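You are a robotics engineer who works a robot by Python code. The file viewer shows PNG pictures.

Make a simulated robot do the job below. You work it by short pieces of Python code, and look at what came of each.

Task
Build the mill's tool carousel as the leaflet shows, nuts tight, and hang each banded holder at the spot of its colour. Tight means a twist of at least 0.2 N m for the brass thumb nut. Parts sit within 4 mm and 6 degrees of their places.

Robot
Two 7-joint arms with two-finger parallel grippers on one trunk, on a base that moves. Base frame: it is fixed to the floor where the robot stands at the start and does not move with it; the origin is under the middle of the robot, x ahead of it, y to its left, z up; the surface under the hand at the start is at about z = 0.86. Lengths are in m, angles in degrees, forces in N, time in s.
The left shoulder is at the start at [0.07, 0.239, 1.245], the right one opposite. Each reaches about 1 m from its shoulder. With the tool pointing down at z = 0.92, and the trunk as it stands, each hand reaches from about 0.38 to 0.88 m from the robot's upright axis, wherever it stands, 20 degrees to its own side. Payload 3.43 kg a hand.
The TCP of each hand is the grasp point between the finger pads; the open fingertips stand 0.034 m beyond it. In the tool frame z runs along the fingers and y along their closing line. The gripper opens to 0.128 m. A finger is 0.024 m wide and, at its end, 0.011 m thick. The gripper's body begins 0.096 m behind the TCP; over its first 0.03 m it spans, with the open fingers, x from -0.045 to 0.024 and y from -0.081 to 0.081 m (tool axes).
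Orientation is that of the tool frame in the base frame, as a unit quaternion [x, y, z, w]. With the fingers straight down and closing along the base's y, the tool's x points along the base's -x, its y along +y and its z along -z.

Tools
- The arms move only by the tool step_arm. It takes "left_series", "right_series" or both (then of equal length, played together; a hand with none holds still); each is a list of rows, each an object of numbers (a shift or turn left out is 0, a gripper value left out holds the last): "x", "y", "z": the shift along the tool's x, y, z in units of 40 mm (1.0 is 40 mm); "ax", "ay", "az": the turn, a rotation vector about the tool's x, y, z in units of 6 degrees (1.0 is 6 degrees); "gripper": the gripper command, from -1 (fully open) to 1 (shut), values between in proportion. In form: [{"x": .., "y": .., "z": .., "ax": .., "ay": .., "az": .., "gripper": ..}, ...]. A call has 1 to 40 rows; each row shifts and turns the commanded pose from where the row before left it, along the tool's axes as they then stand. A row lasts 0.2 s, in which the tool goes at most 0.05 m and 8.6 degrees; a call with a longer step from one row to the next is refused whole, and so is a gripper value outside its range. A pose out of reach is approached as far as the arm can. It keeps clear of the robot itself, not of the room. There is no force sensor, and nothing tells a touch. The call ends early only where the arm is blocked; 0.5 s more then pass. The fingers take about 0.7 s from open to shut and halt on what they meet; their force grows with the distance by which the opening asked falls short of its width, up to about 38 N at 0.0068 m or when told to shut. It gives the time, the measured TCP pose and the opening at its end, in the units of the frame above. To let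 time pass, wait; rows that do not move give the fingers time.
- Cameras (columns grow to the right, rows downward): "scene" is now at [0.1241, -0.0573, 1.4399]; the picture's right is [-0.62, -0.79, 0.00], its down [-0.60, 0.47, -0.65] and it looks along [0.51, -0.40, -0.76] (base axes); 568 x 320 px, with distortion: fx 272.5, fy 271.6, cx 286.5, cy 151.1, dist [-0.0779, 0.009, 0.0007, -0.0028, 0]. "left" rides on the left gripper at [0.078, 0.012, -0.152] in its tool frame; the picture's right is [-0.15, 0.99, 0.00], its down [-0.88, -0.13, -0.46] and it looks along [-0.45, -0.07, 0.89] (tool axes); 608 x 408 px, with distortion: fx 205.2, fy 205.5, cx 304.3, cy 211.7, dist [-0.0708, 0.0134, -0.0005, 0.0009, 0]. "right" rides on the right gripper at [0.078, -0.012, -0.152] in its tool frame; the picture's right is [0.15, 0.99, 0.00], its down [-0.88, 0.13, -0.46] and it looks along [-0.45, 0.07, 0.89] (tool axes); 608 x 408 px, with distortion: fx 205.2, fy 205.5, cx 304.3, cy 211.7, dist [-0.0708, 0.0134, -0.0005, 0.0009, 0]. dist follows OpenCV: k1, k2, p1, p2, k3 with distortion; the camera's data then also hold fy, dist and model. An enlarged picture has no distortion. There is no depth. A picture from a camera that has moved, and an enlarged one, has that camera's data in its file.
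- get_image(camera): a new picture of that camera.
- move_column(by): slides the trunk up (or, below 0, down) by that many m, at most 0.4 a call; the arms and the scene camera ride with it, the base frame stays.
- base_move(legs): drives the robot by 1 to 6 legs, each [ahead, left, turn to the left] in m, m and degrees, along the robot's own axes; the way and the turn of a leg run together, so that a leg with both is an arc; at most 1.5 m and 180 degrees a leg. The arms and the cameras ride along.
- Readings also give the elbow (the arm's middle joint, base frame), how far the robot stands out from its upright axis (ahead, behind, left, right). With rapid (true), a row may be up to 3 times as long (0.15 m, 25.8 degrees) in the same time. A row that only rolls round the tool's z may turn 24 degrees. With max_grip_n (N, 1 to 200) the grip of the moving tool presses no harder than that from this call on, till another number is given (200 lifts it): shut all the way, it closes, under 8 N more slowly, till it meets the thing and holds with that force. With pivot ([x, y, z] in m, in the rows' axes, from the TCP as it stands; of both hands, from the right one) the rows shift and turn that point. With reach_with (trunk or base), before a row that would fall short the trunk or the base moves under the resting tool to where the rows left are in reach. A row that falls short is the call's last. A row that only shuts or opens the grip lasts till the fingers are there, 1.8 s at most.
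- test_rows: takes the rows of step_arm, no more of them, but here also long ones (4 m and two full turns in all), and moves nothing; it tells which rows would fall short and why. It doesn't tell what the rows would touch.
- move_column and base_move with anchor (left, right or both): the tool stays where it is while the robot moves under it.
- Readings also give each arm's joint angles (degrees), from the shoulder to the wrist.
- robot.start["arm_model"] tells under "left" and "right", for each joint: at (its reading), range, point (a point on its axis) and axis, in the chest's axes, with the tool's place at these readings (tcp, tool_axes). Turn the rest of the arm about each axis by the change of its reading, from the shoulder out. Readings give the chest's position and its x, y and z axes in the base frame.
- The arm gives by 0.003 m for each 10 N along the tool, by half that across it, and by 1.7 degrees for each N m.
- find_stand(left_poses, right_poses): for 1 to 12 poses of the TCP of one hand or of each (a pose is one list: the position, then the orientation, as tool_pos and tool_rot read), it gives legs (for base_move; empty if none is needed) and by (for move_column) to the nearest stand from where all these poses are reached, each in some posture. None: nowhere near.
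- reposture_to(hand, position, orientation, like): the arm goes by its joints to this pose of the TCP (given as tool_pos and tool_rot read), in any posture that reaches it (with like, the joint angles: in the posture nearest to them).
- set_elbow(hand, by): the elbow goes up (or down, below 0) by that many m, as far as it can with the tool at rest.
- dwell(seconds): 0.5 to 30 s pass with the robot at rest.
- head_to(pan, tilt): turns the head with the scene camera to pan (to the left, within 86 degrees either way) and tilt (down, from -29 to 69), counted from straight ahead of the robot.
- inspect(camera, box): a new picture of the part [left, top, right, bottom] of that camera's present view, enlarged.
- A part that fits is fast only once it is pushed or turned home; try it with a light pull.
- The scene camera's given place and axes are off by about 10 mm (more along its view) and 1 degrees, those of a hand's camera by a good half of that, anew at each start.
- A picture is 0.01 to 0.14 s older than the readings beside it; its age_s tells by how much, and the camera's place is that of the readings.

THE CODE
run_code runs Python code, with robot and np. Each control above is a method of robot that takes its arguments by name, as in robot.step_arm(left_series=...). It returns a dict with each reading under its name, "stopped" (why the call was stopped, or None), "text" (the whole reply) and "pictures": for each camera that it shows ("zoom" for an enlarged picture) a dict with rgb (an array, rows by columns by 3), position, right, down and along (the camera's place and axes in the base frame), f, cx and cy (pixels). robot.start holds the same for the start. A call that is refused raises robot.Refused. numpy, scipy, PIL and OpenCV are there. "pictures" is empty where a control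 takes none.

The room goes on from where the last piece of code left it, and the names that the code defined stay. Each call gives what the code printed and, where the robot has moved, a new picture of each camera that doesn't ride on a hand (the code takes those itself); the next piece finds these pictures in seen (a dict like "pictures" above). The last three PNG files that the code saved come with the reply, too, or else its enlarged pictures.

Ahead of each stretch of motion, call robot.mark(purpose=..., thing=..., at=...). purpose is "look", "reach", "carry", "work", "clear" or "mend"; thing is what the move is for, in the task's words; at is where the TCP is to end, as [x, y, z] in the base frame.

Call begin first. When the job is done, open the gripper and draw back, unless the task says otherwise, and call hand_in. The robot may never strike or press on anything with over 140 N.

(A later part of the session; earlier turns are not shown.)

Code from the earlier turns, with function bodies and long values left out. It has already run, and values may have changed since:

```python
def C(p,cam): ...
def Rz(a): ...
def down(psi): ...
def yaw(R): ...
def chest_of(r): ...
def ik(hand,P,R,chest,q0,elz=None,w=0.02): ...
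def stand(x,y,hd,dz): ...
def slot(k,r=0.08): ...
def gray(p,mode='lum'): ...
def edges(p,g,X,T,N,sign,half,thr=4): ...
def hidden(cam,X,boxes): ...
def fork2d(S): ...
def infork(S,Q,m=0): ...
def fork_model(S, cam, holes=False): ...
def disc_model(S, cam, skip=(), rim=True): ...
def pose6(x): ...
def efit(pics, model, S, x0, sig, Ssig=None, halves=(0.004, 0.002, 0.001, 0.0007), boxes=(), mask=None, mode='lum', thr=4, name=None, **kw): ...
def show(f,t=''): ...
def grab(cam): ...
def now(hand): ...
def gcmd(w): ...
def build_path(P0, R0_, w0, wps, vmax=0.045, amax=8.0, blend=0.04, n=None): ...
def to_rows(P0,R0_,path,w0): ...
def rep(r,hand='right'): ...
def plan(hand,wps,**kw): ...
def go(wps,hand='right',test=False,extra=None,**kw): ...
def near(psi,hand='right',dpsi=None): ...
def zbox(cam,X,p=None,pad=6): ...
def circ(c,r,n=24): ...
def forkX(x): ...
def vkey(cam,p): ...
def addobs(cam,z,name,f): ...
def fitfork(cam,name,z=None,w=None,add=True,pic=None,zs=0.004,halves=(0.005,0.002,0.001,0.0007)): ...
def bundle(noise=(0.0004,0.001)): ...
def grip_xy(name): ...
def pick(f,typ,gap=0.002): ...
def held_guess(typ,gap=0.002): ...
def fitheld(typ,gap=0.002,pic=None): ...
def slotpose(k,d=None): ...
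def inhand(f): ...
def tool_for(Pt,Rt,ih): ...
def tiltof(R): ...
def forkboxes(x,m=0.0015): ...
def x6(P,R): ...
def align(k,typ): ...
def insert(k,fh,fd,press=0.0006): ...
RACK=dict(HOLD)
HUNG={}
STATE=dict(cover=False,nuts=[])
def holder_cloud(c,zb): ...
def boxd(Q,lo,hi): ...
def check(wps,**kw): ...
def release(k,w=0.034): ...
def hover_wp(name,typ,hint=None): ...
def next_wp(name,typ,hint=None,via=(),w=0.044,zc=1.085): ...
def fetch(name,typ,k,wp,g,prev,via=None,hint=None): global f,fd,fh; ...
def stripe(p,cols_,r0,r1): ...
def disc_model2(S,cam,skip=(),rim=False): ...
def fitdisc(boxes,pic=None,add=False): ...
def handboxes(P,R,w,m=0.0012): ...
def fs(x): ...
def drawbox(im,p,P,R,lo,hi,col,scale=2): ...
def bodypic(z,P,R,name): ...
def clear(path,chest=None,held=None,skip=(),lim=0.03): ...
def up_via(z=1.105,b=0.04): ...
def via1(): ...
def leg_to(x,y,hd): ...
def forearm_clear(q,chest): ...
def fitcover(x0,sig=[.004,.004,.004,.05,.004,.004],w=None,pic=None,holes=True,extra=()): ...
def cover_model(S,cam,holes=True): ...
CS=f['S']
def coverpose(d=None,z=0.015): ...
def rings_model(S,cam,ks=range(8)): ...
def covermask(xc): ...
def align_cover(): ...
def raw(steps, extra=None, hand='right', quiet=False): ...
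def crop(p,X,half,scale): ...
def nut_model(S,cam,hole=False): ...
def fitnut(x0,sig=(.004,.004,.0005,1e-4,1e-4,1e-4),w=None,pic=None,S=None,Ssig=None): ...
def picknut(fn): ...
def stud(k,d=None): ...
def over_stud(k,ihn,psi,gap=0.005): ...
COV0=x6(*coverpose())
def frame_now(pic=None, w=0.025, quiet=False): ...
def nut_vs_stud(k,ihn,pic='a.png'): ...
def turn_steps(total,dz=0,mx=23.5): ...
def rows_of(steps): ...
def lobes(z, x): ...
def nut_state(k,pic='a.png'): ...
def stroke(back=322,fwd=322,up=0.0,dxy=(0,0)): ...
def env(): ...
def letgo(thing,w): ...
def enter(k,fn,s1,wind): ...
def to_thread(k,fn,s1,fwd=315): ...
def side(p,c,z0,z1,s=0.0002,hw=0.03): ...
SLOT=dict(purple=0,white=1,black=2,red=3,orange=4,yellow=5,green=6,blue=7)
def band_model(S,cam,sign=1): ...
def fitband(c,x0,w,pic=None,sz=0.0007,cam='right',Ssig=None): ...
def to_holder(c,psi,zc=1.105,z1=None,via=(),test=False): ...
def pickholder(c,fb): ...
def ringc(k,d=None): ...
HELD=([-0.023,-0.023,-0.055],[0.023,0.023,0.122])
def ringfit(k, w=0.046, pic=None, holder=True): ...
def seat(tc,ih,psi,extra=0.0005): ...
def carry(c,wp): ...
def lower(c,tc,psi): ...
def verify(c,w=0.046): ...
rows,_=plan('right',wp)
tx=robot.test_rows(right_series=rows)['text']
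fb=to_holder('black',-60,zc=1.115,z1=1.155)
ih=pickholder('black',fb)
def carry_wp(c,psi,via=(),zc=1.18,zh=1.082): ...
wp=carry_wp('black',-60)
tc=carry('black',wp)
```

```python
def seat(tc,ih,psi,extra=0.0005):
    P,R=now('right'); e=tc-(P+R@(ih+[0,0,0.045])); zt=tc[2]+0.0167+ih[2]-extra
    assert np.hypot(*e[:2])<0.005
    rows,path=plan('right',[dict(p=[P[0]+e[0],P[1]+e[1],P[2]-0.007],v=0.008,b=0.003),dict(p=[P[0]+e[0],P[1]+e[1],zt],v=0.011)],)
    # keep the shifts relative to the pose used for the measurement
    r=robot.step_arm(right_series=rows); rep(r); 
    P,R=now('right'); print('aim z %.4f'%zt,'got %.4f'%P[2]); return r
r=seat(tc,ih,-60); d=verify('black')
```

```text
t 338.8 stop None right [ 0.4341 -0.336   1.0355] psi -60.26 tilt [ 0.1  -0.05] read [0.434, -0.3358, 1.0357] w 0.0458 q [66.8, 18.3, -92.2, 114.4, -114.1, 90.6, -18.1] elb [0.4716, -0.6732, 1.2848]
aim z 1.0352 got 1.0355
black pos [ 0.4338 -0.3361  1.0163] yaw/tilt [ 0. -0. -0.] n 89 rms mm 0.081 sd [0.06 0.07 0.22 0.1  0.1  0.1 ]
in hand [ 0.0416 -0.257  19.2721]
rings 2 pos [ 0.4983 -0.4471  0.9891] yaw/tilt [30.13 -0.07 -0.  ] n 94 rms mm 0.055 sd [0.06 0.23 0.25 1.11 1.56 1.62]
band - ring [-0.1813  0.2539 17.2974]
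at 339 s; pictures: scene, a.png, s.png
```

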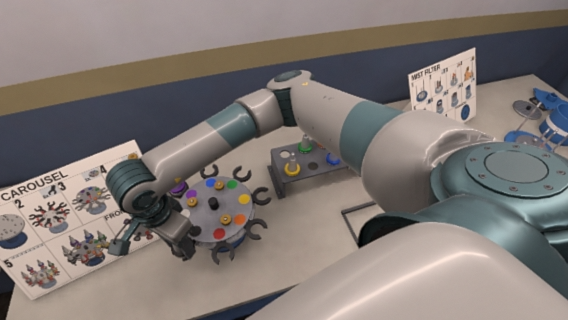

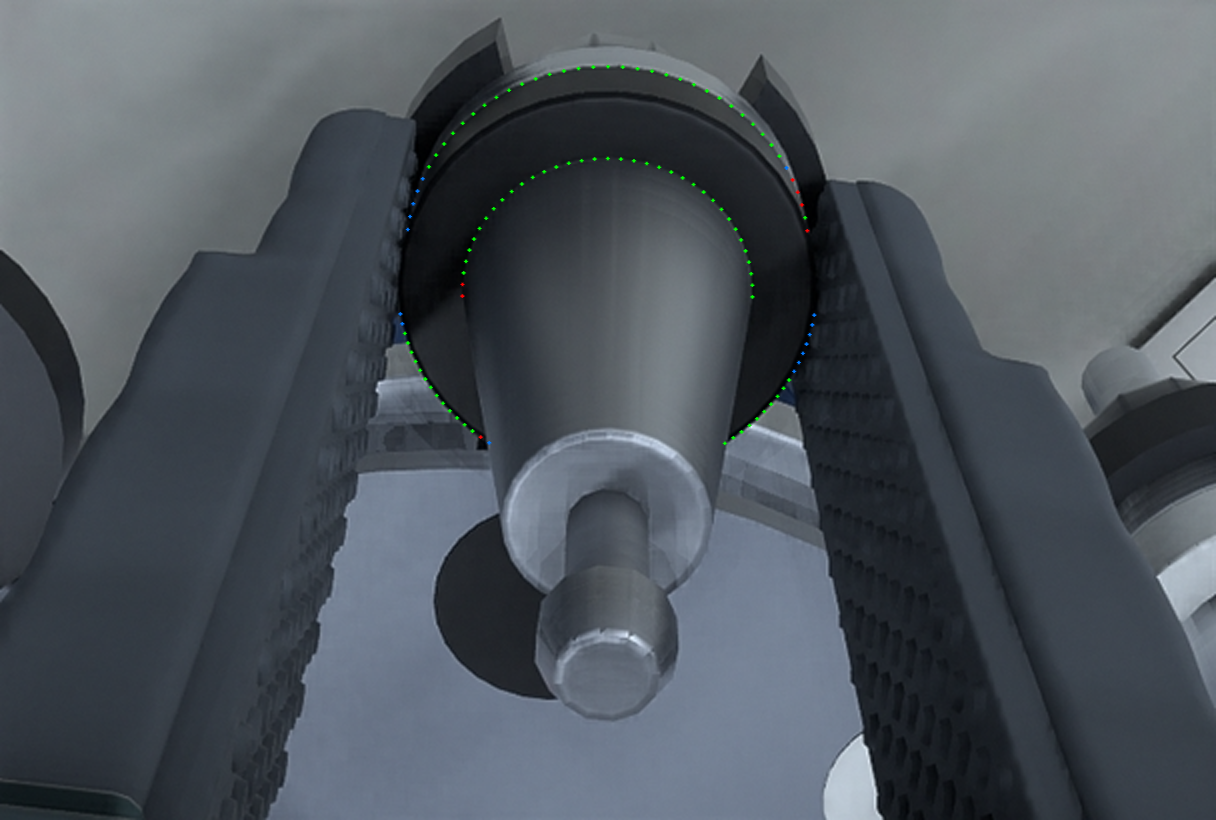

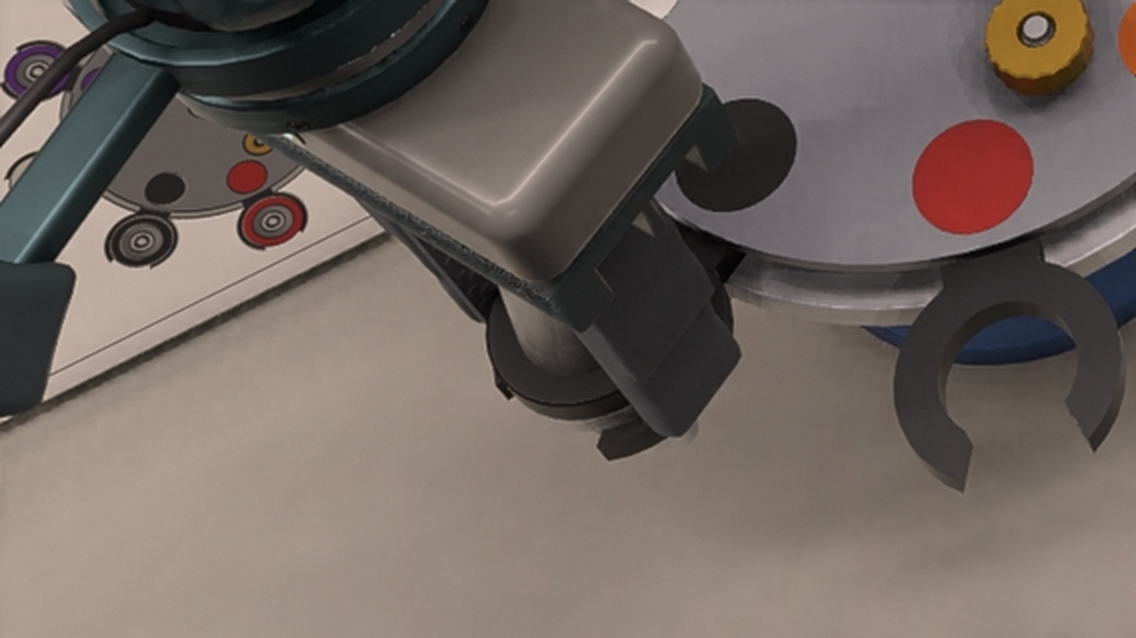

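```python
letgo('black holder',0.056); HUNG['black']=ringc(2)[:2]
print([j['range'] for j in robot.start['arm_model']['right']['joints']] if 'joints' in robot.start['arm_model']['right'] else robot.start['arm_model']['right'])
for psi in (-15,-35,-60):
    wp=to_holder('red',psi,zc=1.115,z1=1.155,test=True); rows,_=plan('right',wp); tx=robot.test_rows(right_series=rows)['text']; print(psi,len(rows),tx)
    clear(plan('right',wp+[dict(dp=[0,0,-0.034])])[1],lim=0.02)
```

```text
width 0.0555
{'at': [106.92, 77.09, -72.93, 122.99, -67.06, 115.28, -128.32], 'range': [[-66.0, 170.0], [-23.0, 147.0], [-147.0, 147.0], [2.0, 144.0], [-164.0, 164.0], [-115.0, 115.0], [-172.0, 172.0]], 'point': [[0.0653, -0.1606, 0.001], [0.0653, -0.2367, 0.0011], [0.0928, -0.362, 0.0099], [0.183, -0.6472, 0.0484], [0.2633, -0.5935, 0.1062], [0.391, -0.4308, 0.2042], [0.3914, -0.431, 0.1492]], 'axis': [[0.0, -1.0, 0.0022], [0.2947, -0.0021, -0.9556], [0.2135, -0.9746, 0.068], [-0.5551, -0.0638, 0.8294], [0.558, 0.7109, 0.4281], [-0.7845, 0.6201, -0.0073], [0.0065, -0.0036, -1.0]], 'slides': [False, False, False, False, False, False, False], 'tcp': [0.3925, -0.4316, -0.0318], 'tool_axes': [[-1.0, 0.0001, -0.0065], [0.0001, 1.0, -0.0036], [0.0065, -0.0036, -1.0]]}
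shoulder-wrist 0.379..0.534 {('finger', 'hung_black'): (5, (0.434, -0.337, 1.047)), ('finger', 'forks'): (13, (0.434, -0.337, 1.047)), ('finger', 'rack_red'): (15, (0.466, -0.909, 1.02)), ('finger', 'rack_blue'): (16, (0.466, -0.909, 1.02))}
-15 21 every row is in reach
shoulder-wrist 0.379..0.547 {('finger', 'rack'): (3, (0.466, -0.909, 0.986)), ('finger', 'hung_black'): (5, (0.434, -0.337, 1.047)), ('finger', 'rack_red'): (6, (0.466, -0.909, 0.998)), ('finger', 'rack_blue'): (8, (0.466, -0.909, 0.998)), ('finger', 'forks'): (13, (0.434, -0.337, 1.047))}
shoulder-wrist 0.379..0.534 {('finger', 'hung_black'): (5, (0.434, -0.337, 1.047)), ('finger', 'forks'): (13, (0.434, -0.337, 1.047)), ('finger', 'rack_blue'): (15, (0.466, -0.909, 1.02)), ('finger', 'rack_red'): (15, (0.466, -0.909, 1.02))}
-35 21 every row is in reach
shoulder-wrist 0.379..0.547 {('finger', 'rack'): (3, (0.466, -0.909, 0.986)), ('finger', 'hung_black'): (5, (0.434, -0.337, 1.047)), ('finger', 'rack_red'): (5, (0.466, -0.909, 0.998)), ('finger', 'rack_blue'): (7, (0.466, -0.909, 0.998)), ('finger', 'forks'): (13, (0.434, -0.337, 1.047))}
shoulder-wrist 0.379..0.534 {('finger', 'hung_black'): (5, (0.434, -0.337, 1.047)), ('finger', 'forks'): (13, (0.434, -0.337, 1.047)), ('finger', 'rack_red'): (15, (0.466, -0.909, 1.02))}
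-60 21 every row is in reach
shoulder-wrist 0.379..0.547 {('finger', 'rack'): (3, (0.466, -0.909, 0.986)), ('finger', 'hung_black'): (5, (0.434, -0.337, 1.047)), ('finger', 'rack_red'): (5, (0.466, -0.909, 0.998)), ('finger', 'forks'): (13, (0.434, -0.337, 1.047)), ('finger', 'rack_blue'): (17, (0.466, -0.909, 0.998))}
at 339 s; pictures: scene
```

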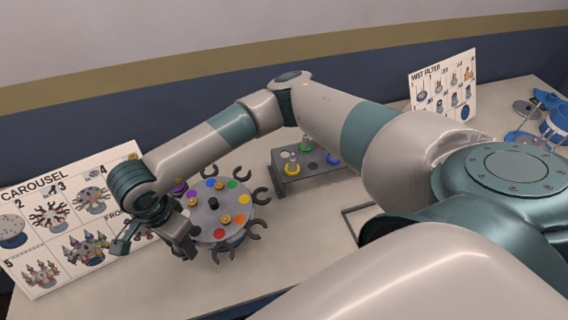

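```python
fb=to_holder('red',-60,zc=1.115,z1=1.155)
```

```text
shoulder-wrist 0.379..0.534 {('finger', 'hung_black'): (5, (0.434, -0.337, 1.047)), ('finger', 'forks'): (13, (0.434, -0.337, 1.047)), ('finger', 'rack_red'): (15, (0.466, -0.909, 1.02))}
t 344.6 stop None right [ 0.4685 -0.909   1.0192] psi -60.06 tilt [0.03 0.16] read [0.4681, -0.9092, 1.0196] w 0.0555 q [59.6, 83.7, -87.7, 103.8, -100.5, 63.7, -92.2] elb [0.1872, -1.0207, 1.412]
red pos [ 0.4659 -0.91    0.9666] yaw/tilt [-0. -0. -0.] n 100 rms mm 0.067 sd [0.05 0.06 0.22 0.1  0.1  0.1 ]
at 345 s; pictures: scene, a.png
```

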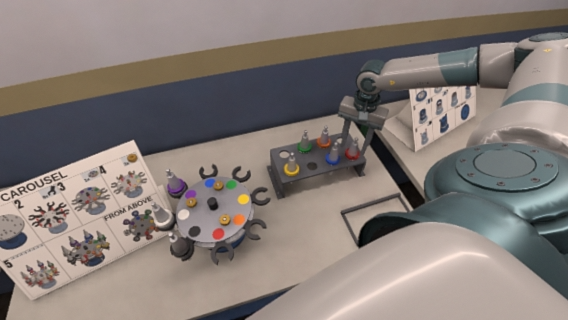

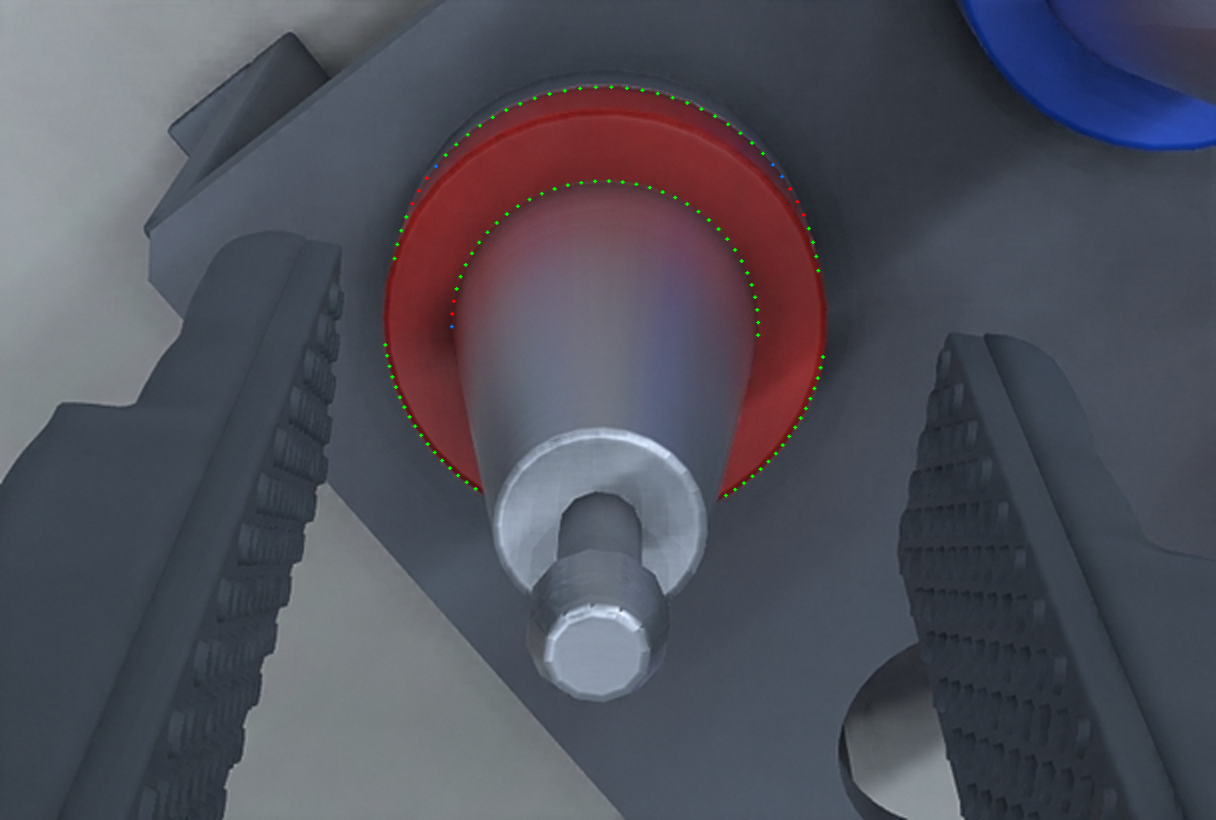

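```python
ih=pickholder('red',fb)
wp=carry_wp('red',-15)
```

```text
t 346.9 stop None right [ 0.465  -0.9092  0.9861] psi -59.83 tilt [0.   0.18] read [0.4651, -0.9075, 0.9859] w 0.0455 q [56.6, 81.8, -88.9, 101.5, -102.1, 59.7, -92.0] elb [0.1942, -1.0169, 1.3979]
red pos [ 0.4652 -0.9101  0.9669] yaw/tilt [ 0. -0. -0.] n 82 rms mm 0.081 sd [0.06 0.07 0.22 0.1  0.1  0.1 ]
band top in tool [-0.9267 -0.2338 19.1935]
shoulder-wrist 0.329..0.541 {('held', 'rack'): (0, (0.465, -0.909, 0.993)), ('held', 'forks'): (0, (0.374, -0.415, 1.121)), ('held', 'disc'): (2, (0.374, -0.415, 1.109)), ('finger', 'rack'): (10, (0.465, -0.909, 0.993)), ('held', 'rack_blue'): (15, (0.465, -0.909, 0.993)), ('finger', 'rack_blue'): (24, (0.465, -0.909, 0.993))}
24 rows: every row is in reach
at 347 s; pictures: scene, a.png
```

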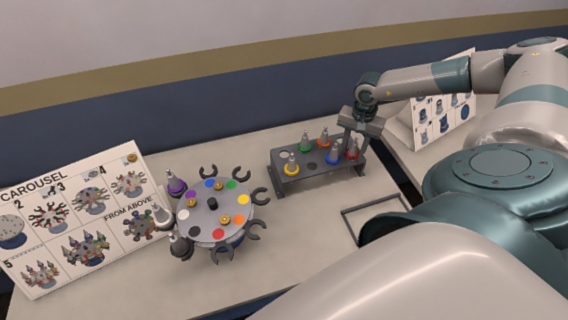

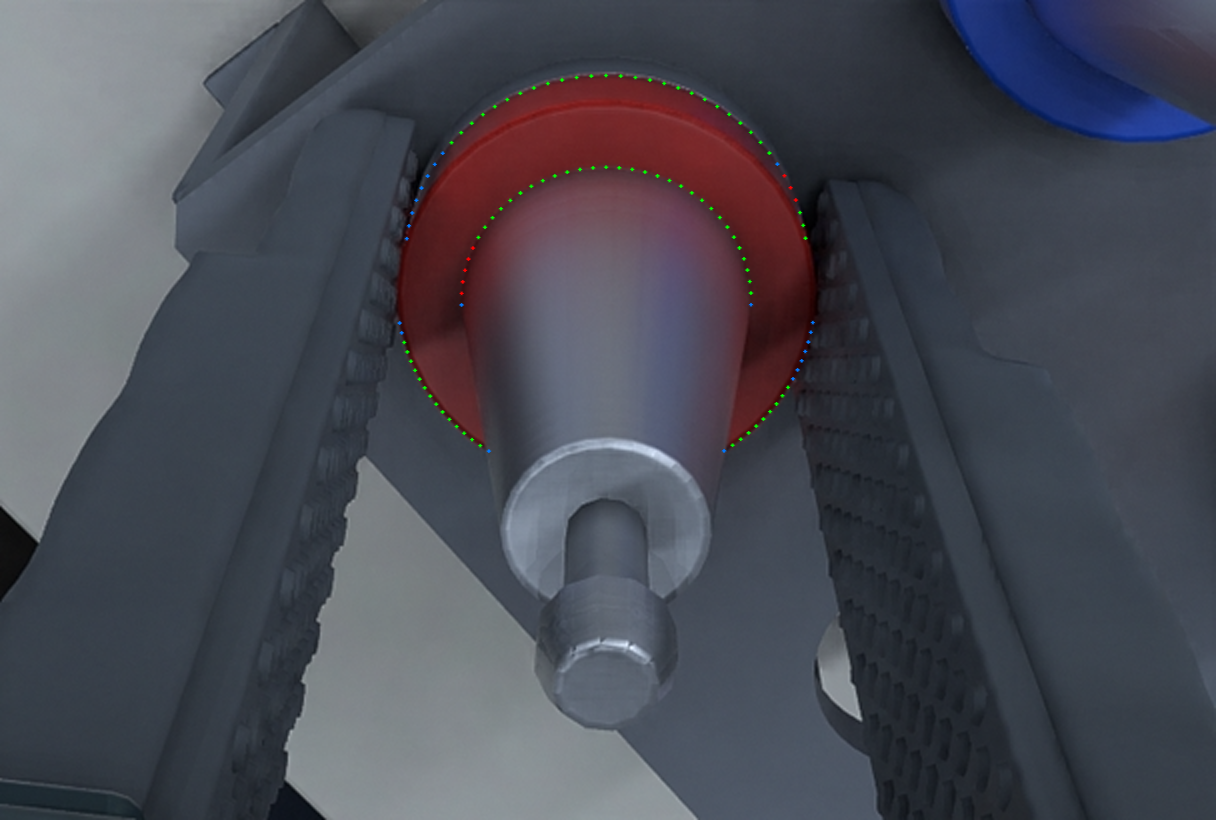

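```python
wp=carry_wp('red',-15,via=[dict(p=[0.445,-0.60,1.182],psi=-28,b=0.10)])
tc=carry('red',wp)
```

```text
shoulder-wrist 0.348..0.541 {('held', 'rack'): (0, (0.465, -0.909, 0.993)), ('held', 'forks'): (0, (0.374, -0.415, 1.121)), ('held', 'disc'): (2, (0.374, -0.415, 1.109)), ('finger', 'rack'): (10, (0.465, -0.909, 0.993)), ('held', 'rack_blue'): (15, (0.465, -0.909, 0.993)), ('finger', 'rack_blue'): (24, (0.465, -0.909, 0.993))}
24 rows: every row is in reach
t 352.9 stop None right [ 0.3739 -0.4146  1.0827] psi -15.08 tilt [ 0.23 -0.01] read [0.3757, -0.4146, 1.0831] w 0.0455 q [68.5, 27.7, -91.3, 133.5, -111.6, 94.9, -54.6] elb [0.4596, -0.7395, 1.3037]
rings 4 pos [ 0.4974 -0.4479  0.9904] yaw/tilt [30.29  0.02  0.24] n 151 rms mm 0.101 sd [0.08 0.1  0.21 0.69 1.18 1.39]
err mm [ -1.0425  -0.0819 -12.5614]
at 353 s; pictures: scene, r.png, s.png
```

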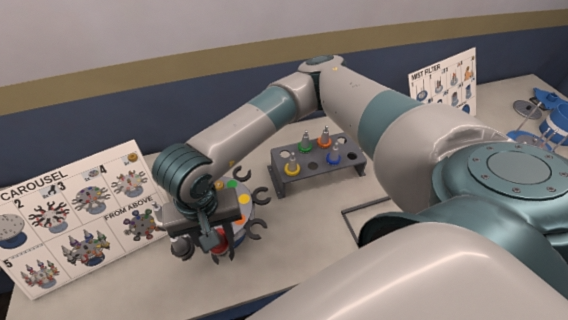

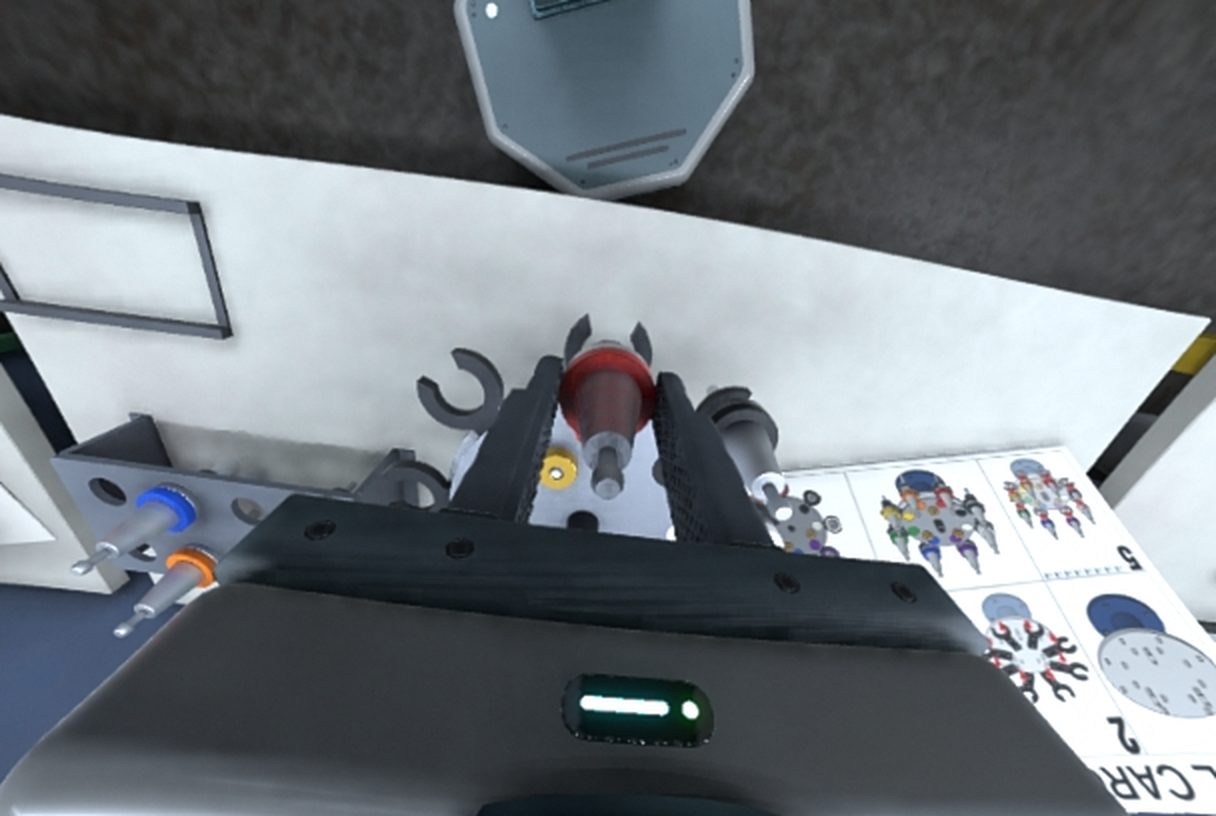

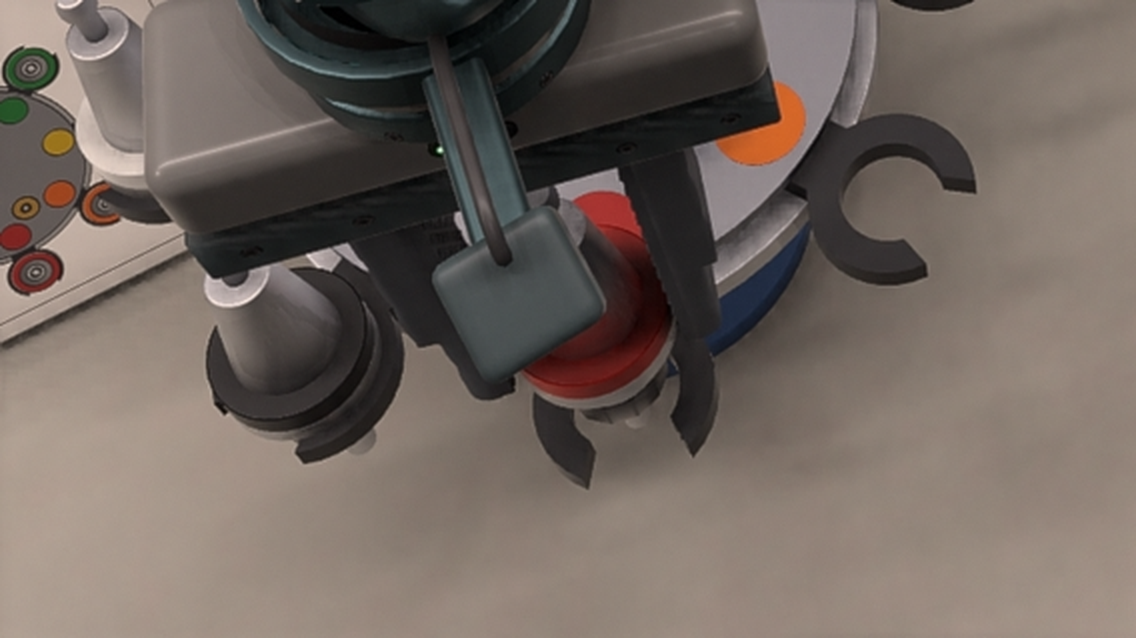

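```python
r=seat(tc,ih,-15); d=verify('red')
```

```text
t 354.7 stop None right [ 0.375  -0.4143  1.036 ] psi -15.25 tilt [0.08 0.07] read [0.3726, -0.4144, 1.0363] w 0.0455 q [64.4, 28.0, -94.6, 130.5, -118.2, 92.2, -56.8] elb [0.4456, -0.7464, 1.2756]
aim z 1.0363 got 1.0360
red pos [ 0.3758 -0.4148  1.0165] yaw/tilt [ 0. -0. -0.] n 80 rms mm 0.100 sd [0.09 0.04 0.24 0.1  0.1  0.1 ]
in hand [-0.9456 -0.2024 19.4507]
rings 3 pos [ 0.4998 -0.4482  0.9902] yaw/tilt [30.13  0.06  0.01] n 97 rms mm 0.038 sd [0.12 0.16 0.23 0.95 1.32 1.72]
band - ring [-0.3147  0.6264 16.2741]
at 355 s; pictures: scene, a.png, s.png
```

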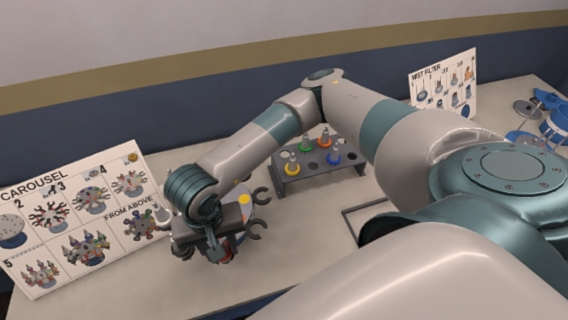

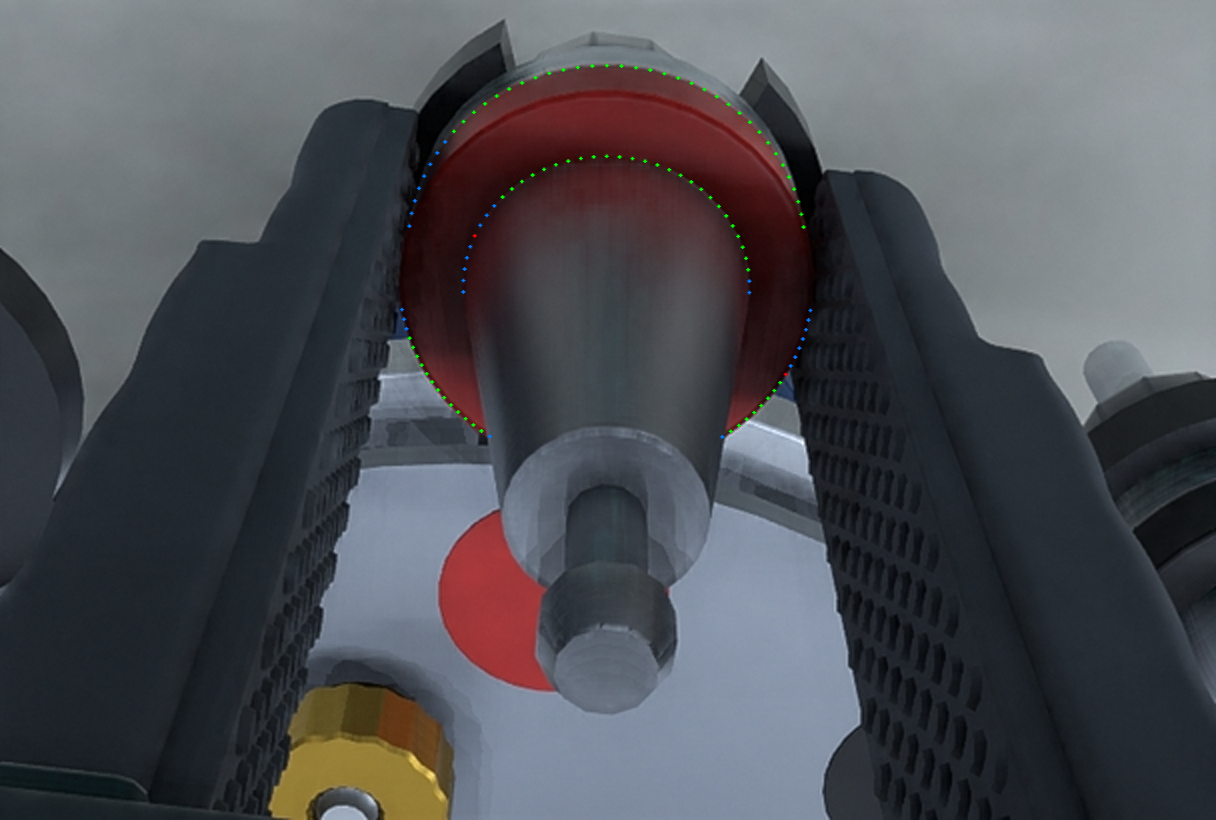

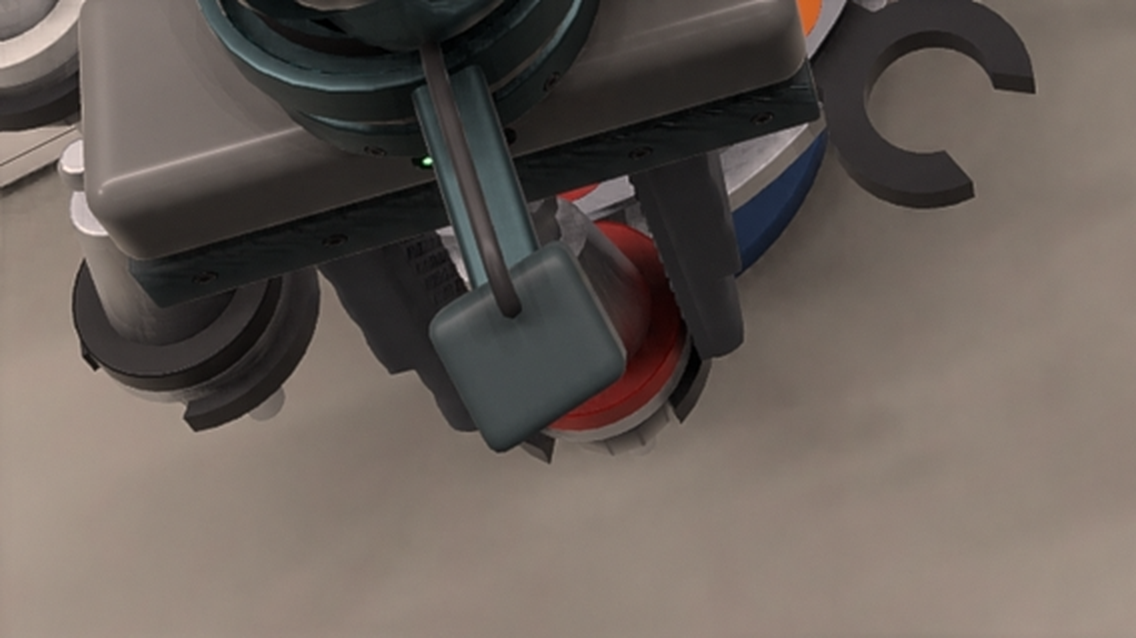

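```python
letgo('red holder',0.056); HUNG['red']=ringc(3)[:2]
via=[dict(p=[0.44,-0.60,1.14],b=0.10)]
wp=to_holder('blue',-15,zc=1.115,z1=1.155,via=via,test=True); rows,_=plan('right',wp); tx=robot.test_rows(right_series=rows)['text']; print(len(rows),tx)
assert 'every row' in tx
fb=to_holder('blue',-15,zc=1.115,z1=1.155,via=via)
```

```text
width 0.0557
shoulder-wrist 0.348..0.510 {('finger', 'hung_red'): (5, (0.375, -0.415, 1.05)), ('finger', 'rack_blue'): (15, (0.484, -0.842, 1.02)), ('finger', 'forks'): (16, (0.375, -0.415, 1.05))}
18 every row is in reach
shoulder-wrist 0.348..0.510 {('finger', 'hung_red'): (5, (0.375, -0.415, 1.05)), ('finger', 'rack_blue'): (15, (0.484, -0.842, 1.02)), ('finger', 'forks'): (16, (0.375, -0.415, 1.05))}
t 359.9 stop None right [ 0.4835 -0.8426  1.0192] psi -14.94 tilt [ 0.1  -0.18] read [0.4832, -0.8423, 1.0197] w 0.0557 q [63.3, 78.7, -90.0, 108.9, -104.4, 67.0, -126.5] elb [0.2199, -1.0072, 1.3947]
blue pos [ 0.4833 -0.8425  0.967 ] yaw/tilt [ 0. -0. -0.] n 104 rms mm 0.073 sd [0.07 0.03 0.22 0.1  0.1  0.1 ]
at 360 s; pictures: scene, a.png
```

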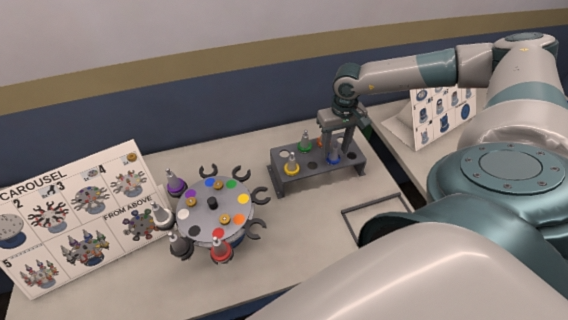

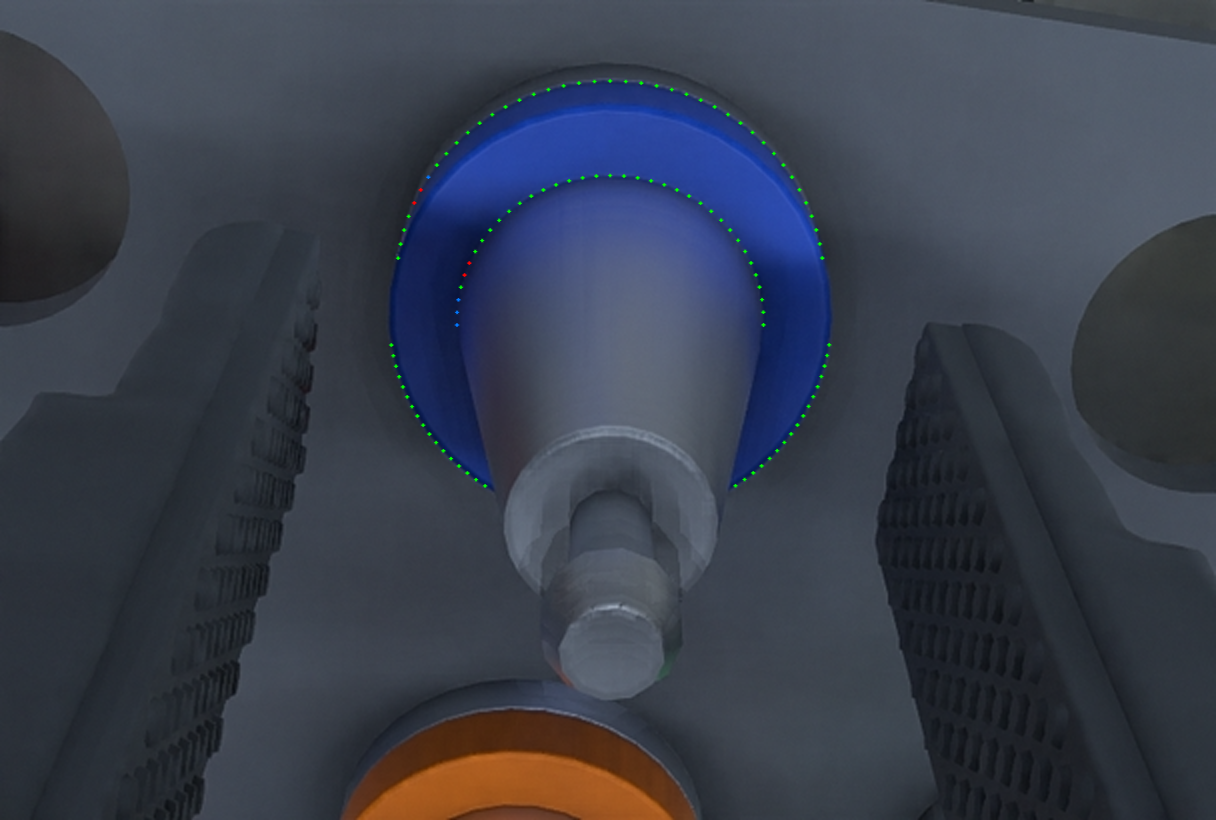

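```python
ih=pickholder('blue',fb)
wp=carry_wp('blue',-15)
```

```text
t 362.4 stop None right [ 0.4833 -0.8406  0.9857] psi -14.70 tilt [ 0.06 -0.04] read [0.4837, -0.8417, 0.9853] w 0.0456 q [60.3, 76.5, -91.0, 106.2, -106.4, 63.4, -126.4] elb [0.2286, -1.0039, 1.3816]
blue pos [ 0.4825 -0.8407  0.9673] yaw/tilt [ 0.  0. -0.] n 82 rms mm 0.085 sd [0.08 0.04 0.22 0.1  0.1  0.1 ]
band top in tool [ 0.7646 -0.2623 18.4126]
shoulder-wrist 0.465..0.575 {('held', 'rack'): (0, (0.483, -0.841, 0.993)), ('held', 'forks'): (0, (0.623, -0.481, 1.121)), ('held', 'disc'): (2, (0.623, -0.481, 1.109)), ('finger', 'rack'): (10, (0.483, -0.841, 0.993)), ('held', 'rack_yellow'): (25, (0.542, -0.69, 1.185))}
21 rows: every row is in reach
at 362 s; pictures: scene, a.png
```

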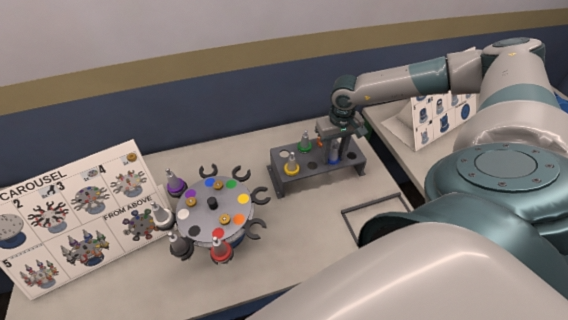

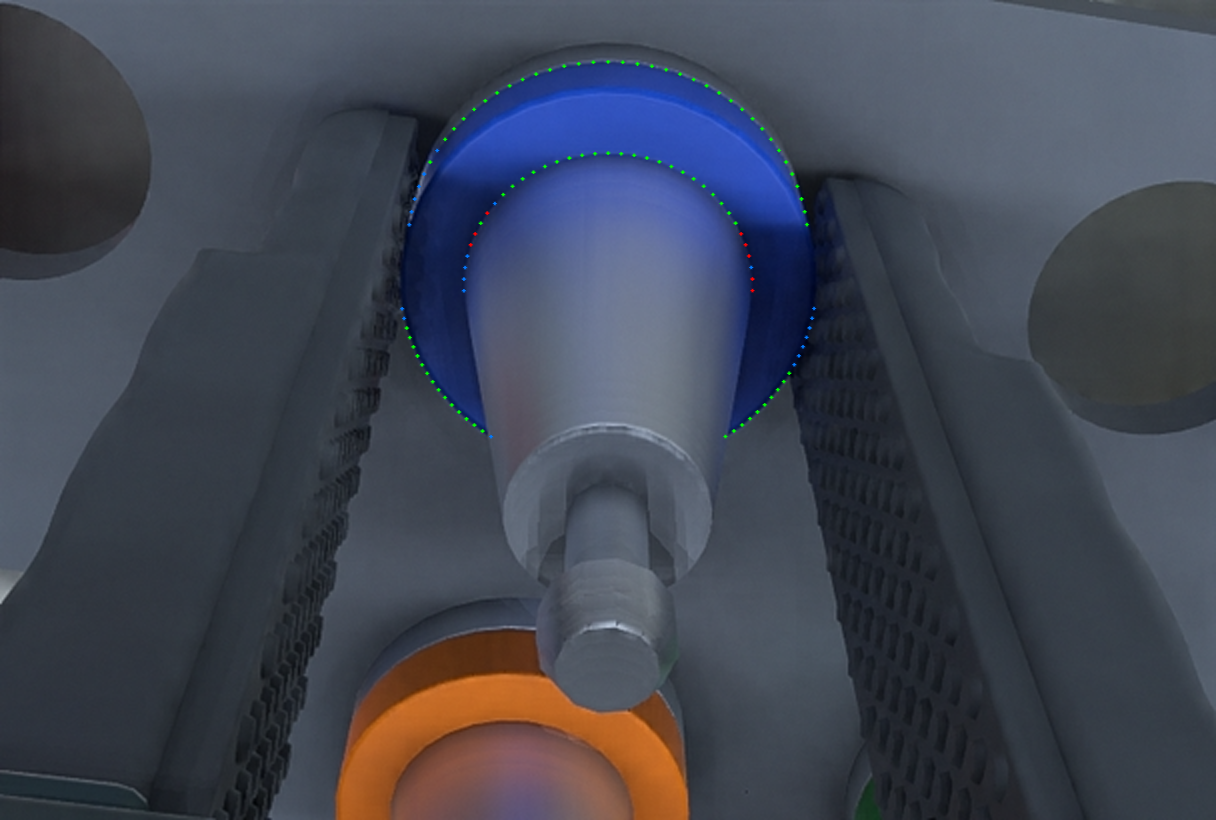

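```python
def masks(w=0.046,holder=True):
    P,R=now('right'); hb=handboxes(P,R,w)
    if holder: hb+=[(P,R,np.array([-.021,-.024,0.018]),np.array([.0235,.024,0.038])),(P,R,np.array([-.0155,-.0155,-0.055]),np.array([.0155,.0155,0.077]))]
    for c,p in HUNG.items():
        Q=np.r_[p,1.0]; hb+=[(Q,np.eye(3),np.array([-.024,-.024,0]),np.array([.024,.024,0.018])),(Q,np.eye(3),np.array([-.016,-.016,-0.04]),np.array([.016,.016,0.09]))]
    return hb
def coverfit(k,w=0.046,pic=None,holder=True):
    pc=C(grab('right'),'right'); hb=masks(w,holder)
    nb=[(stud(j),np.eye(3),np.array([-.014,-.014,0.015]),np.array([.014,.014,0.034])) for j in STATE['nuts']]
    z=zbox('right',circ(COV0[:3],0.095),p=pc); Pc,Rc=pose6(COV0)
    fc=efit([C(z,'right')],cover_model,CS,COV0,[.002,.002,.002,.01,.002,.002],boxes=hb+nb+[(Pc,Rc,np.array([-.013,-.013,0]),np.array([.013,.013,0.03]))],mode='min',halves=(0.004,0.0015,0.0008),holes=False,name=pic)
    show(fc,'cover'); P1,R1=pose6(fc['x']); return P1+R1@Rc.T@(ringc(k)-Pc),fc
tc=carry('blue',wp)
tcc,fc=coverfit(7,pic='a.png'); print(tc,tcc,(tcc-tc)*1e3)
```

```text
t 367.3 stop None right [ 0.6239 -0.48    1.0825] psi -15.15 tilt [-0.16 -0.15] read [0.6244, -0.4807, 1.0838] w 0.0456 q [73.7, 33.3, -84.9, 95.4, -104.2, 86.9, -97.9] elb [0.4584, -0.7765, 1.3443]
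rings 5 pos [ 0.498  -0.4476  0.9885] yaw/tilt [30.05  0.11 -0.07] n 229 rms mm 0.098 sd [0.03 0.03 0.1  0.2  1.   1.13]
err mm [ -1.6334  -0.7332 -15.5054]
cover pos [ 0.4977 -0.4472  1.0037] yaw/tilt [29.8   0.03 -0.1 ] n 122 rms mm 0.084 sd [0.02 0.03 0.07 0.32 1.02 1.46]
[ 0.6217 -0.4806  0.9986] [ 0.6212 -0.4807  0.9989] [-0.4892 -0.1238  0.2714]
at 367 s; pictures: scene, r.png, s.png, a.png
```

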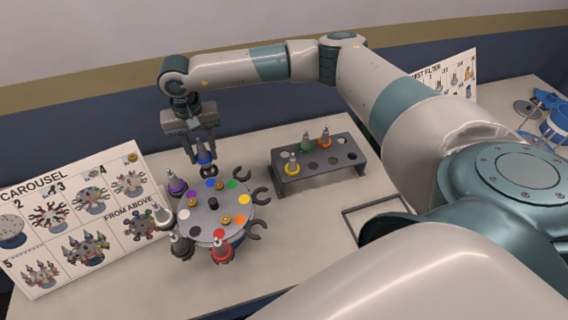

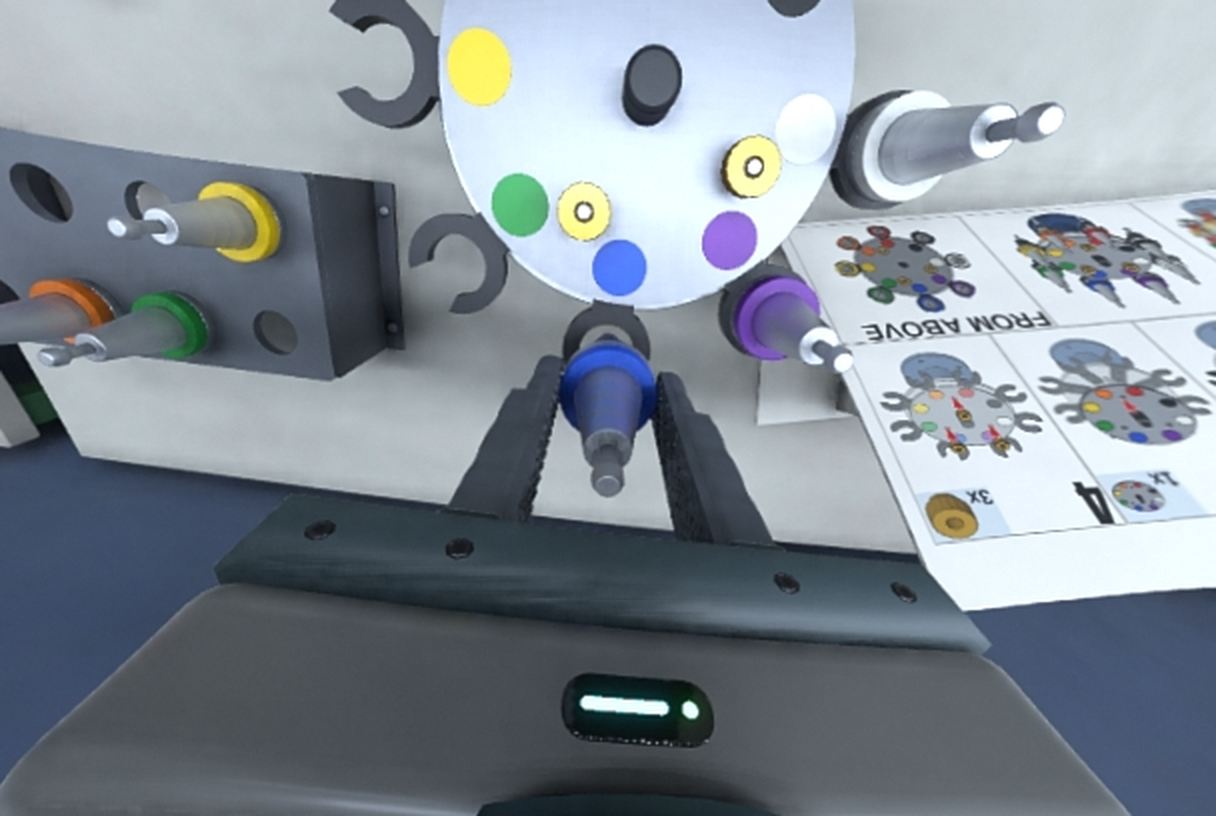

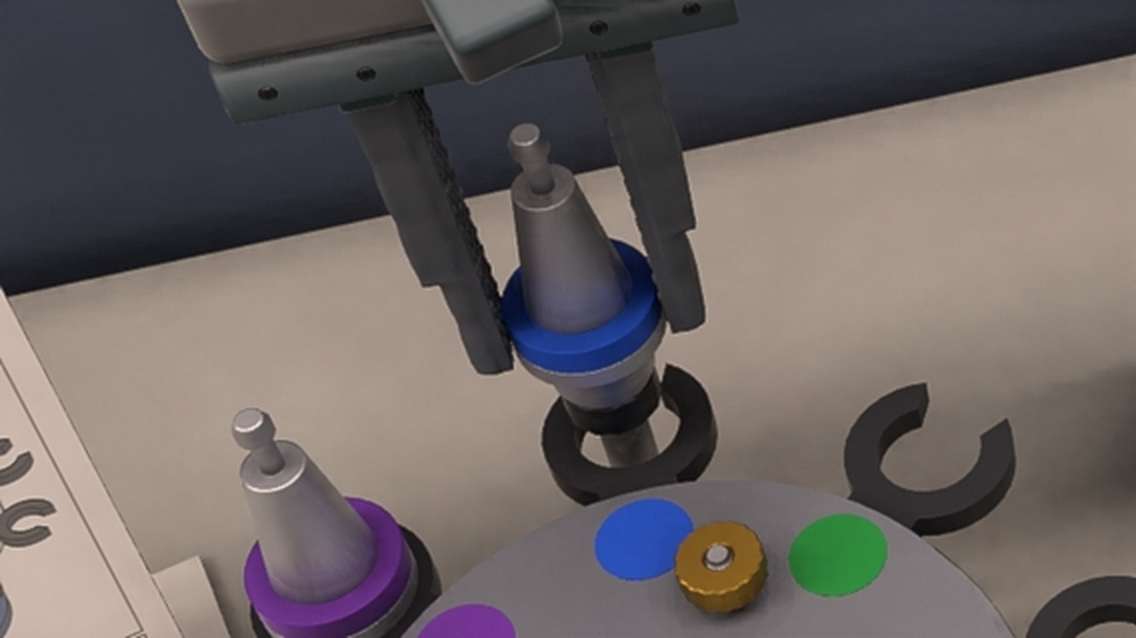

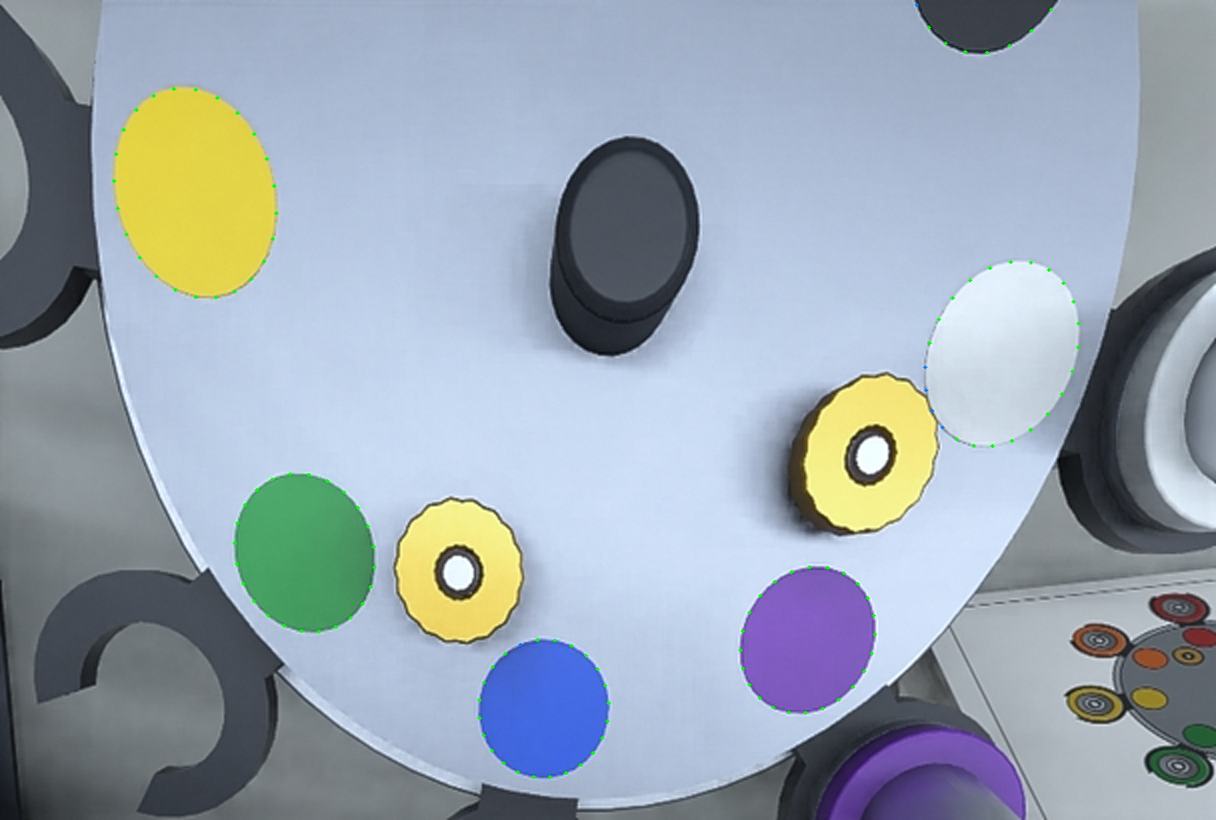

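```python
ih[2]=0.019
r=seat((tc*2+tcc)/3,ih,-15); d=verify('blue')
```

```text
t 369.1 stop None right [ 0.6231 -0.4812  1.0354] psi -15.32 tilt [-0.21 -0.14] read [0.6232, -0.483, 1.036] w 0.0456 q [70.1, 32.6, -86.5, 92.7, -107.3, 83.1, -99.0] elb [0.4512, -0.7758, 1.3183]
aim z 1.0339 got 1.0354
blue pos [ 0.6225 -0.4812  1.0166] yaw/tilt [-0.  0. -0.] n 88 rms mm 0.083 sd [0.09 0.04 0.23 0.1  0.1  0.1 ]
in hand [ 0.6028 -0.2319 18.8209]
rings 4 pos [ 0.4985 -0.4479  0.9891] yaw/tilt [30.09  0.14 -0.11] n 159 rms mm 0.101 sd [0.03 0.04 0.08 0.23 0.92 1.27]
band - ring [ 0.3678 -0.3409 17.3751]
at 369 s; pictures: scene, a.png, s.png
```

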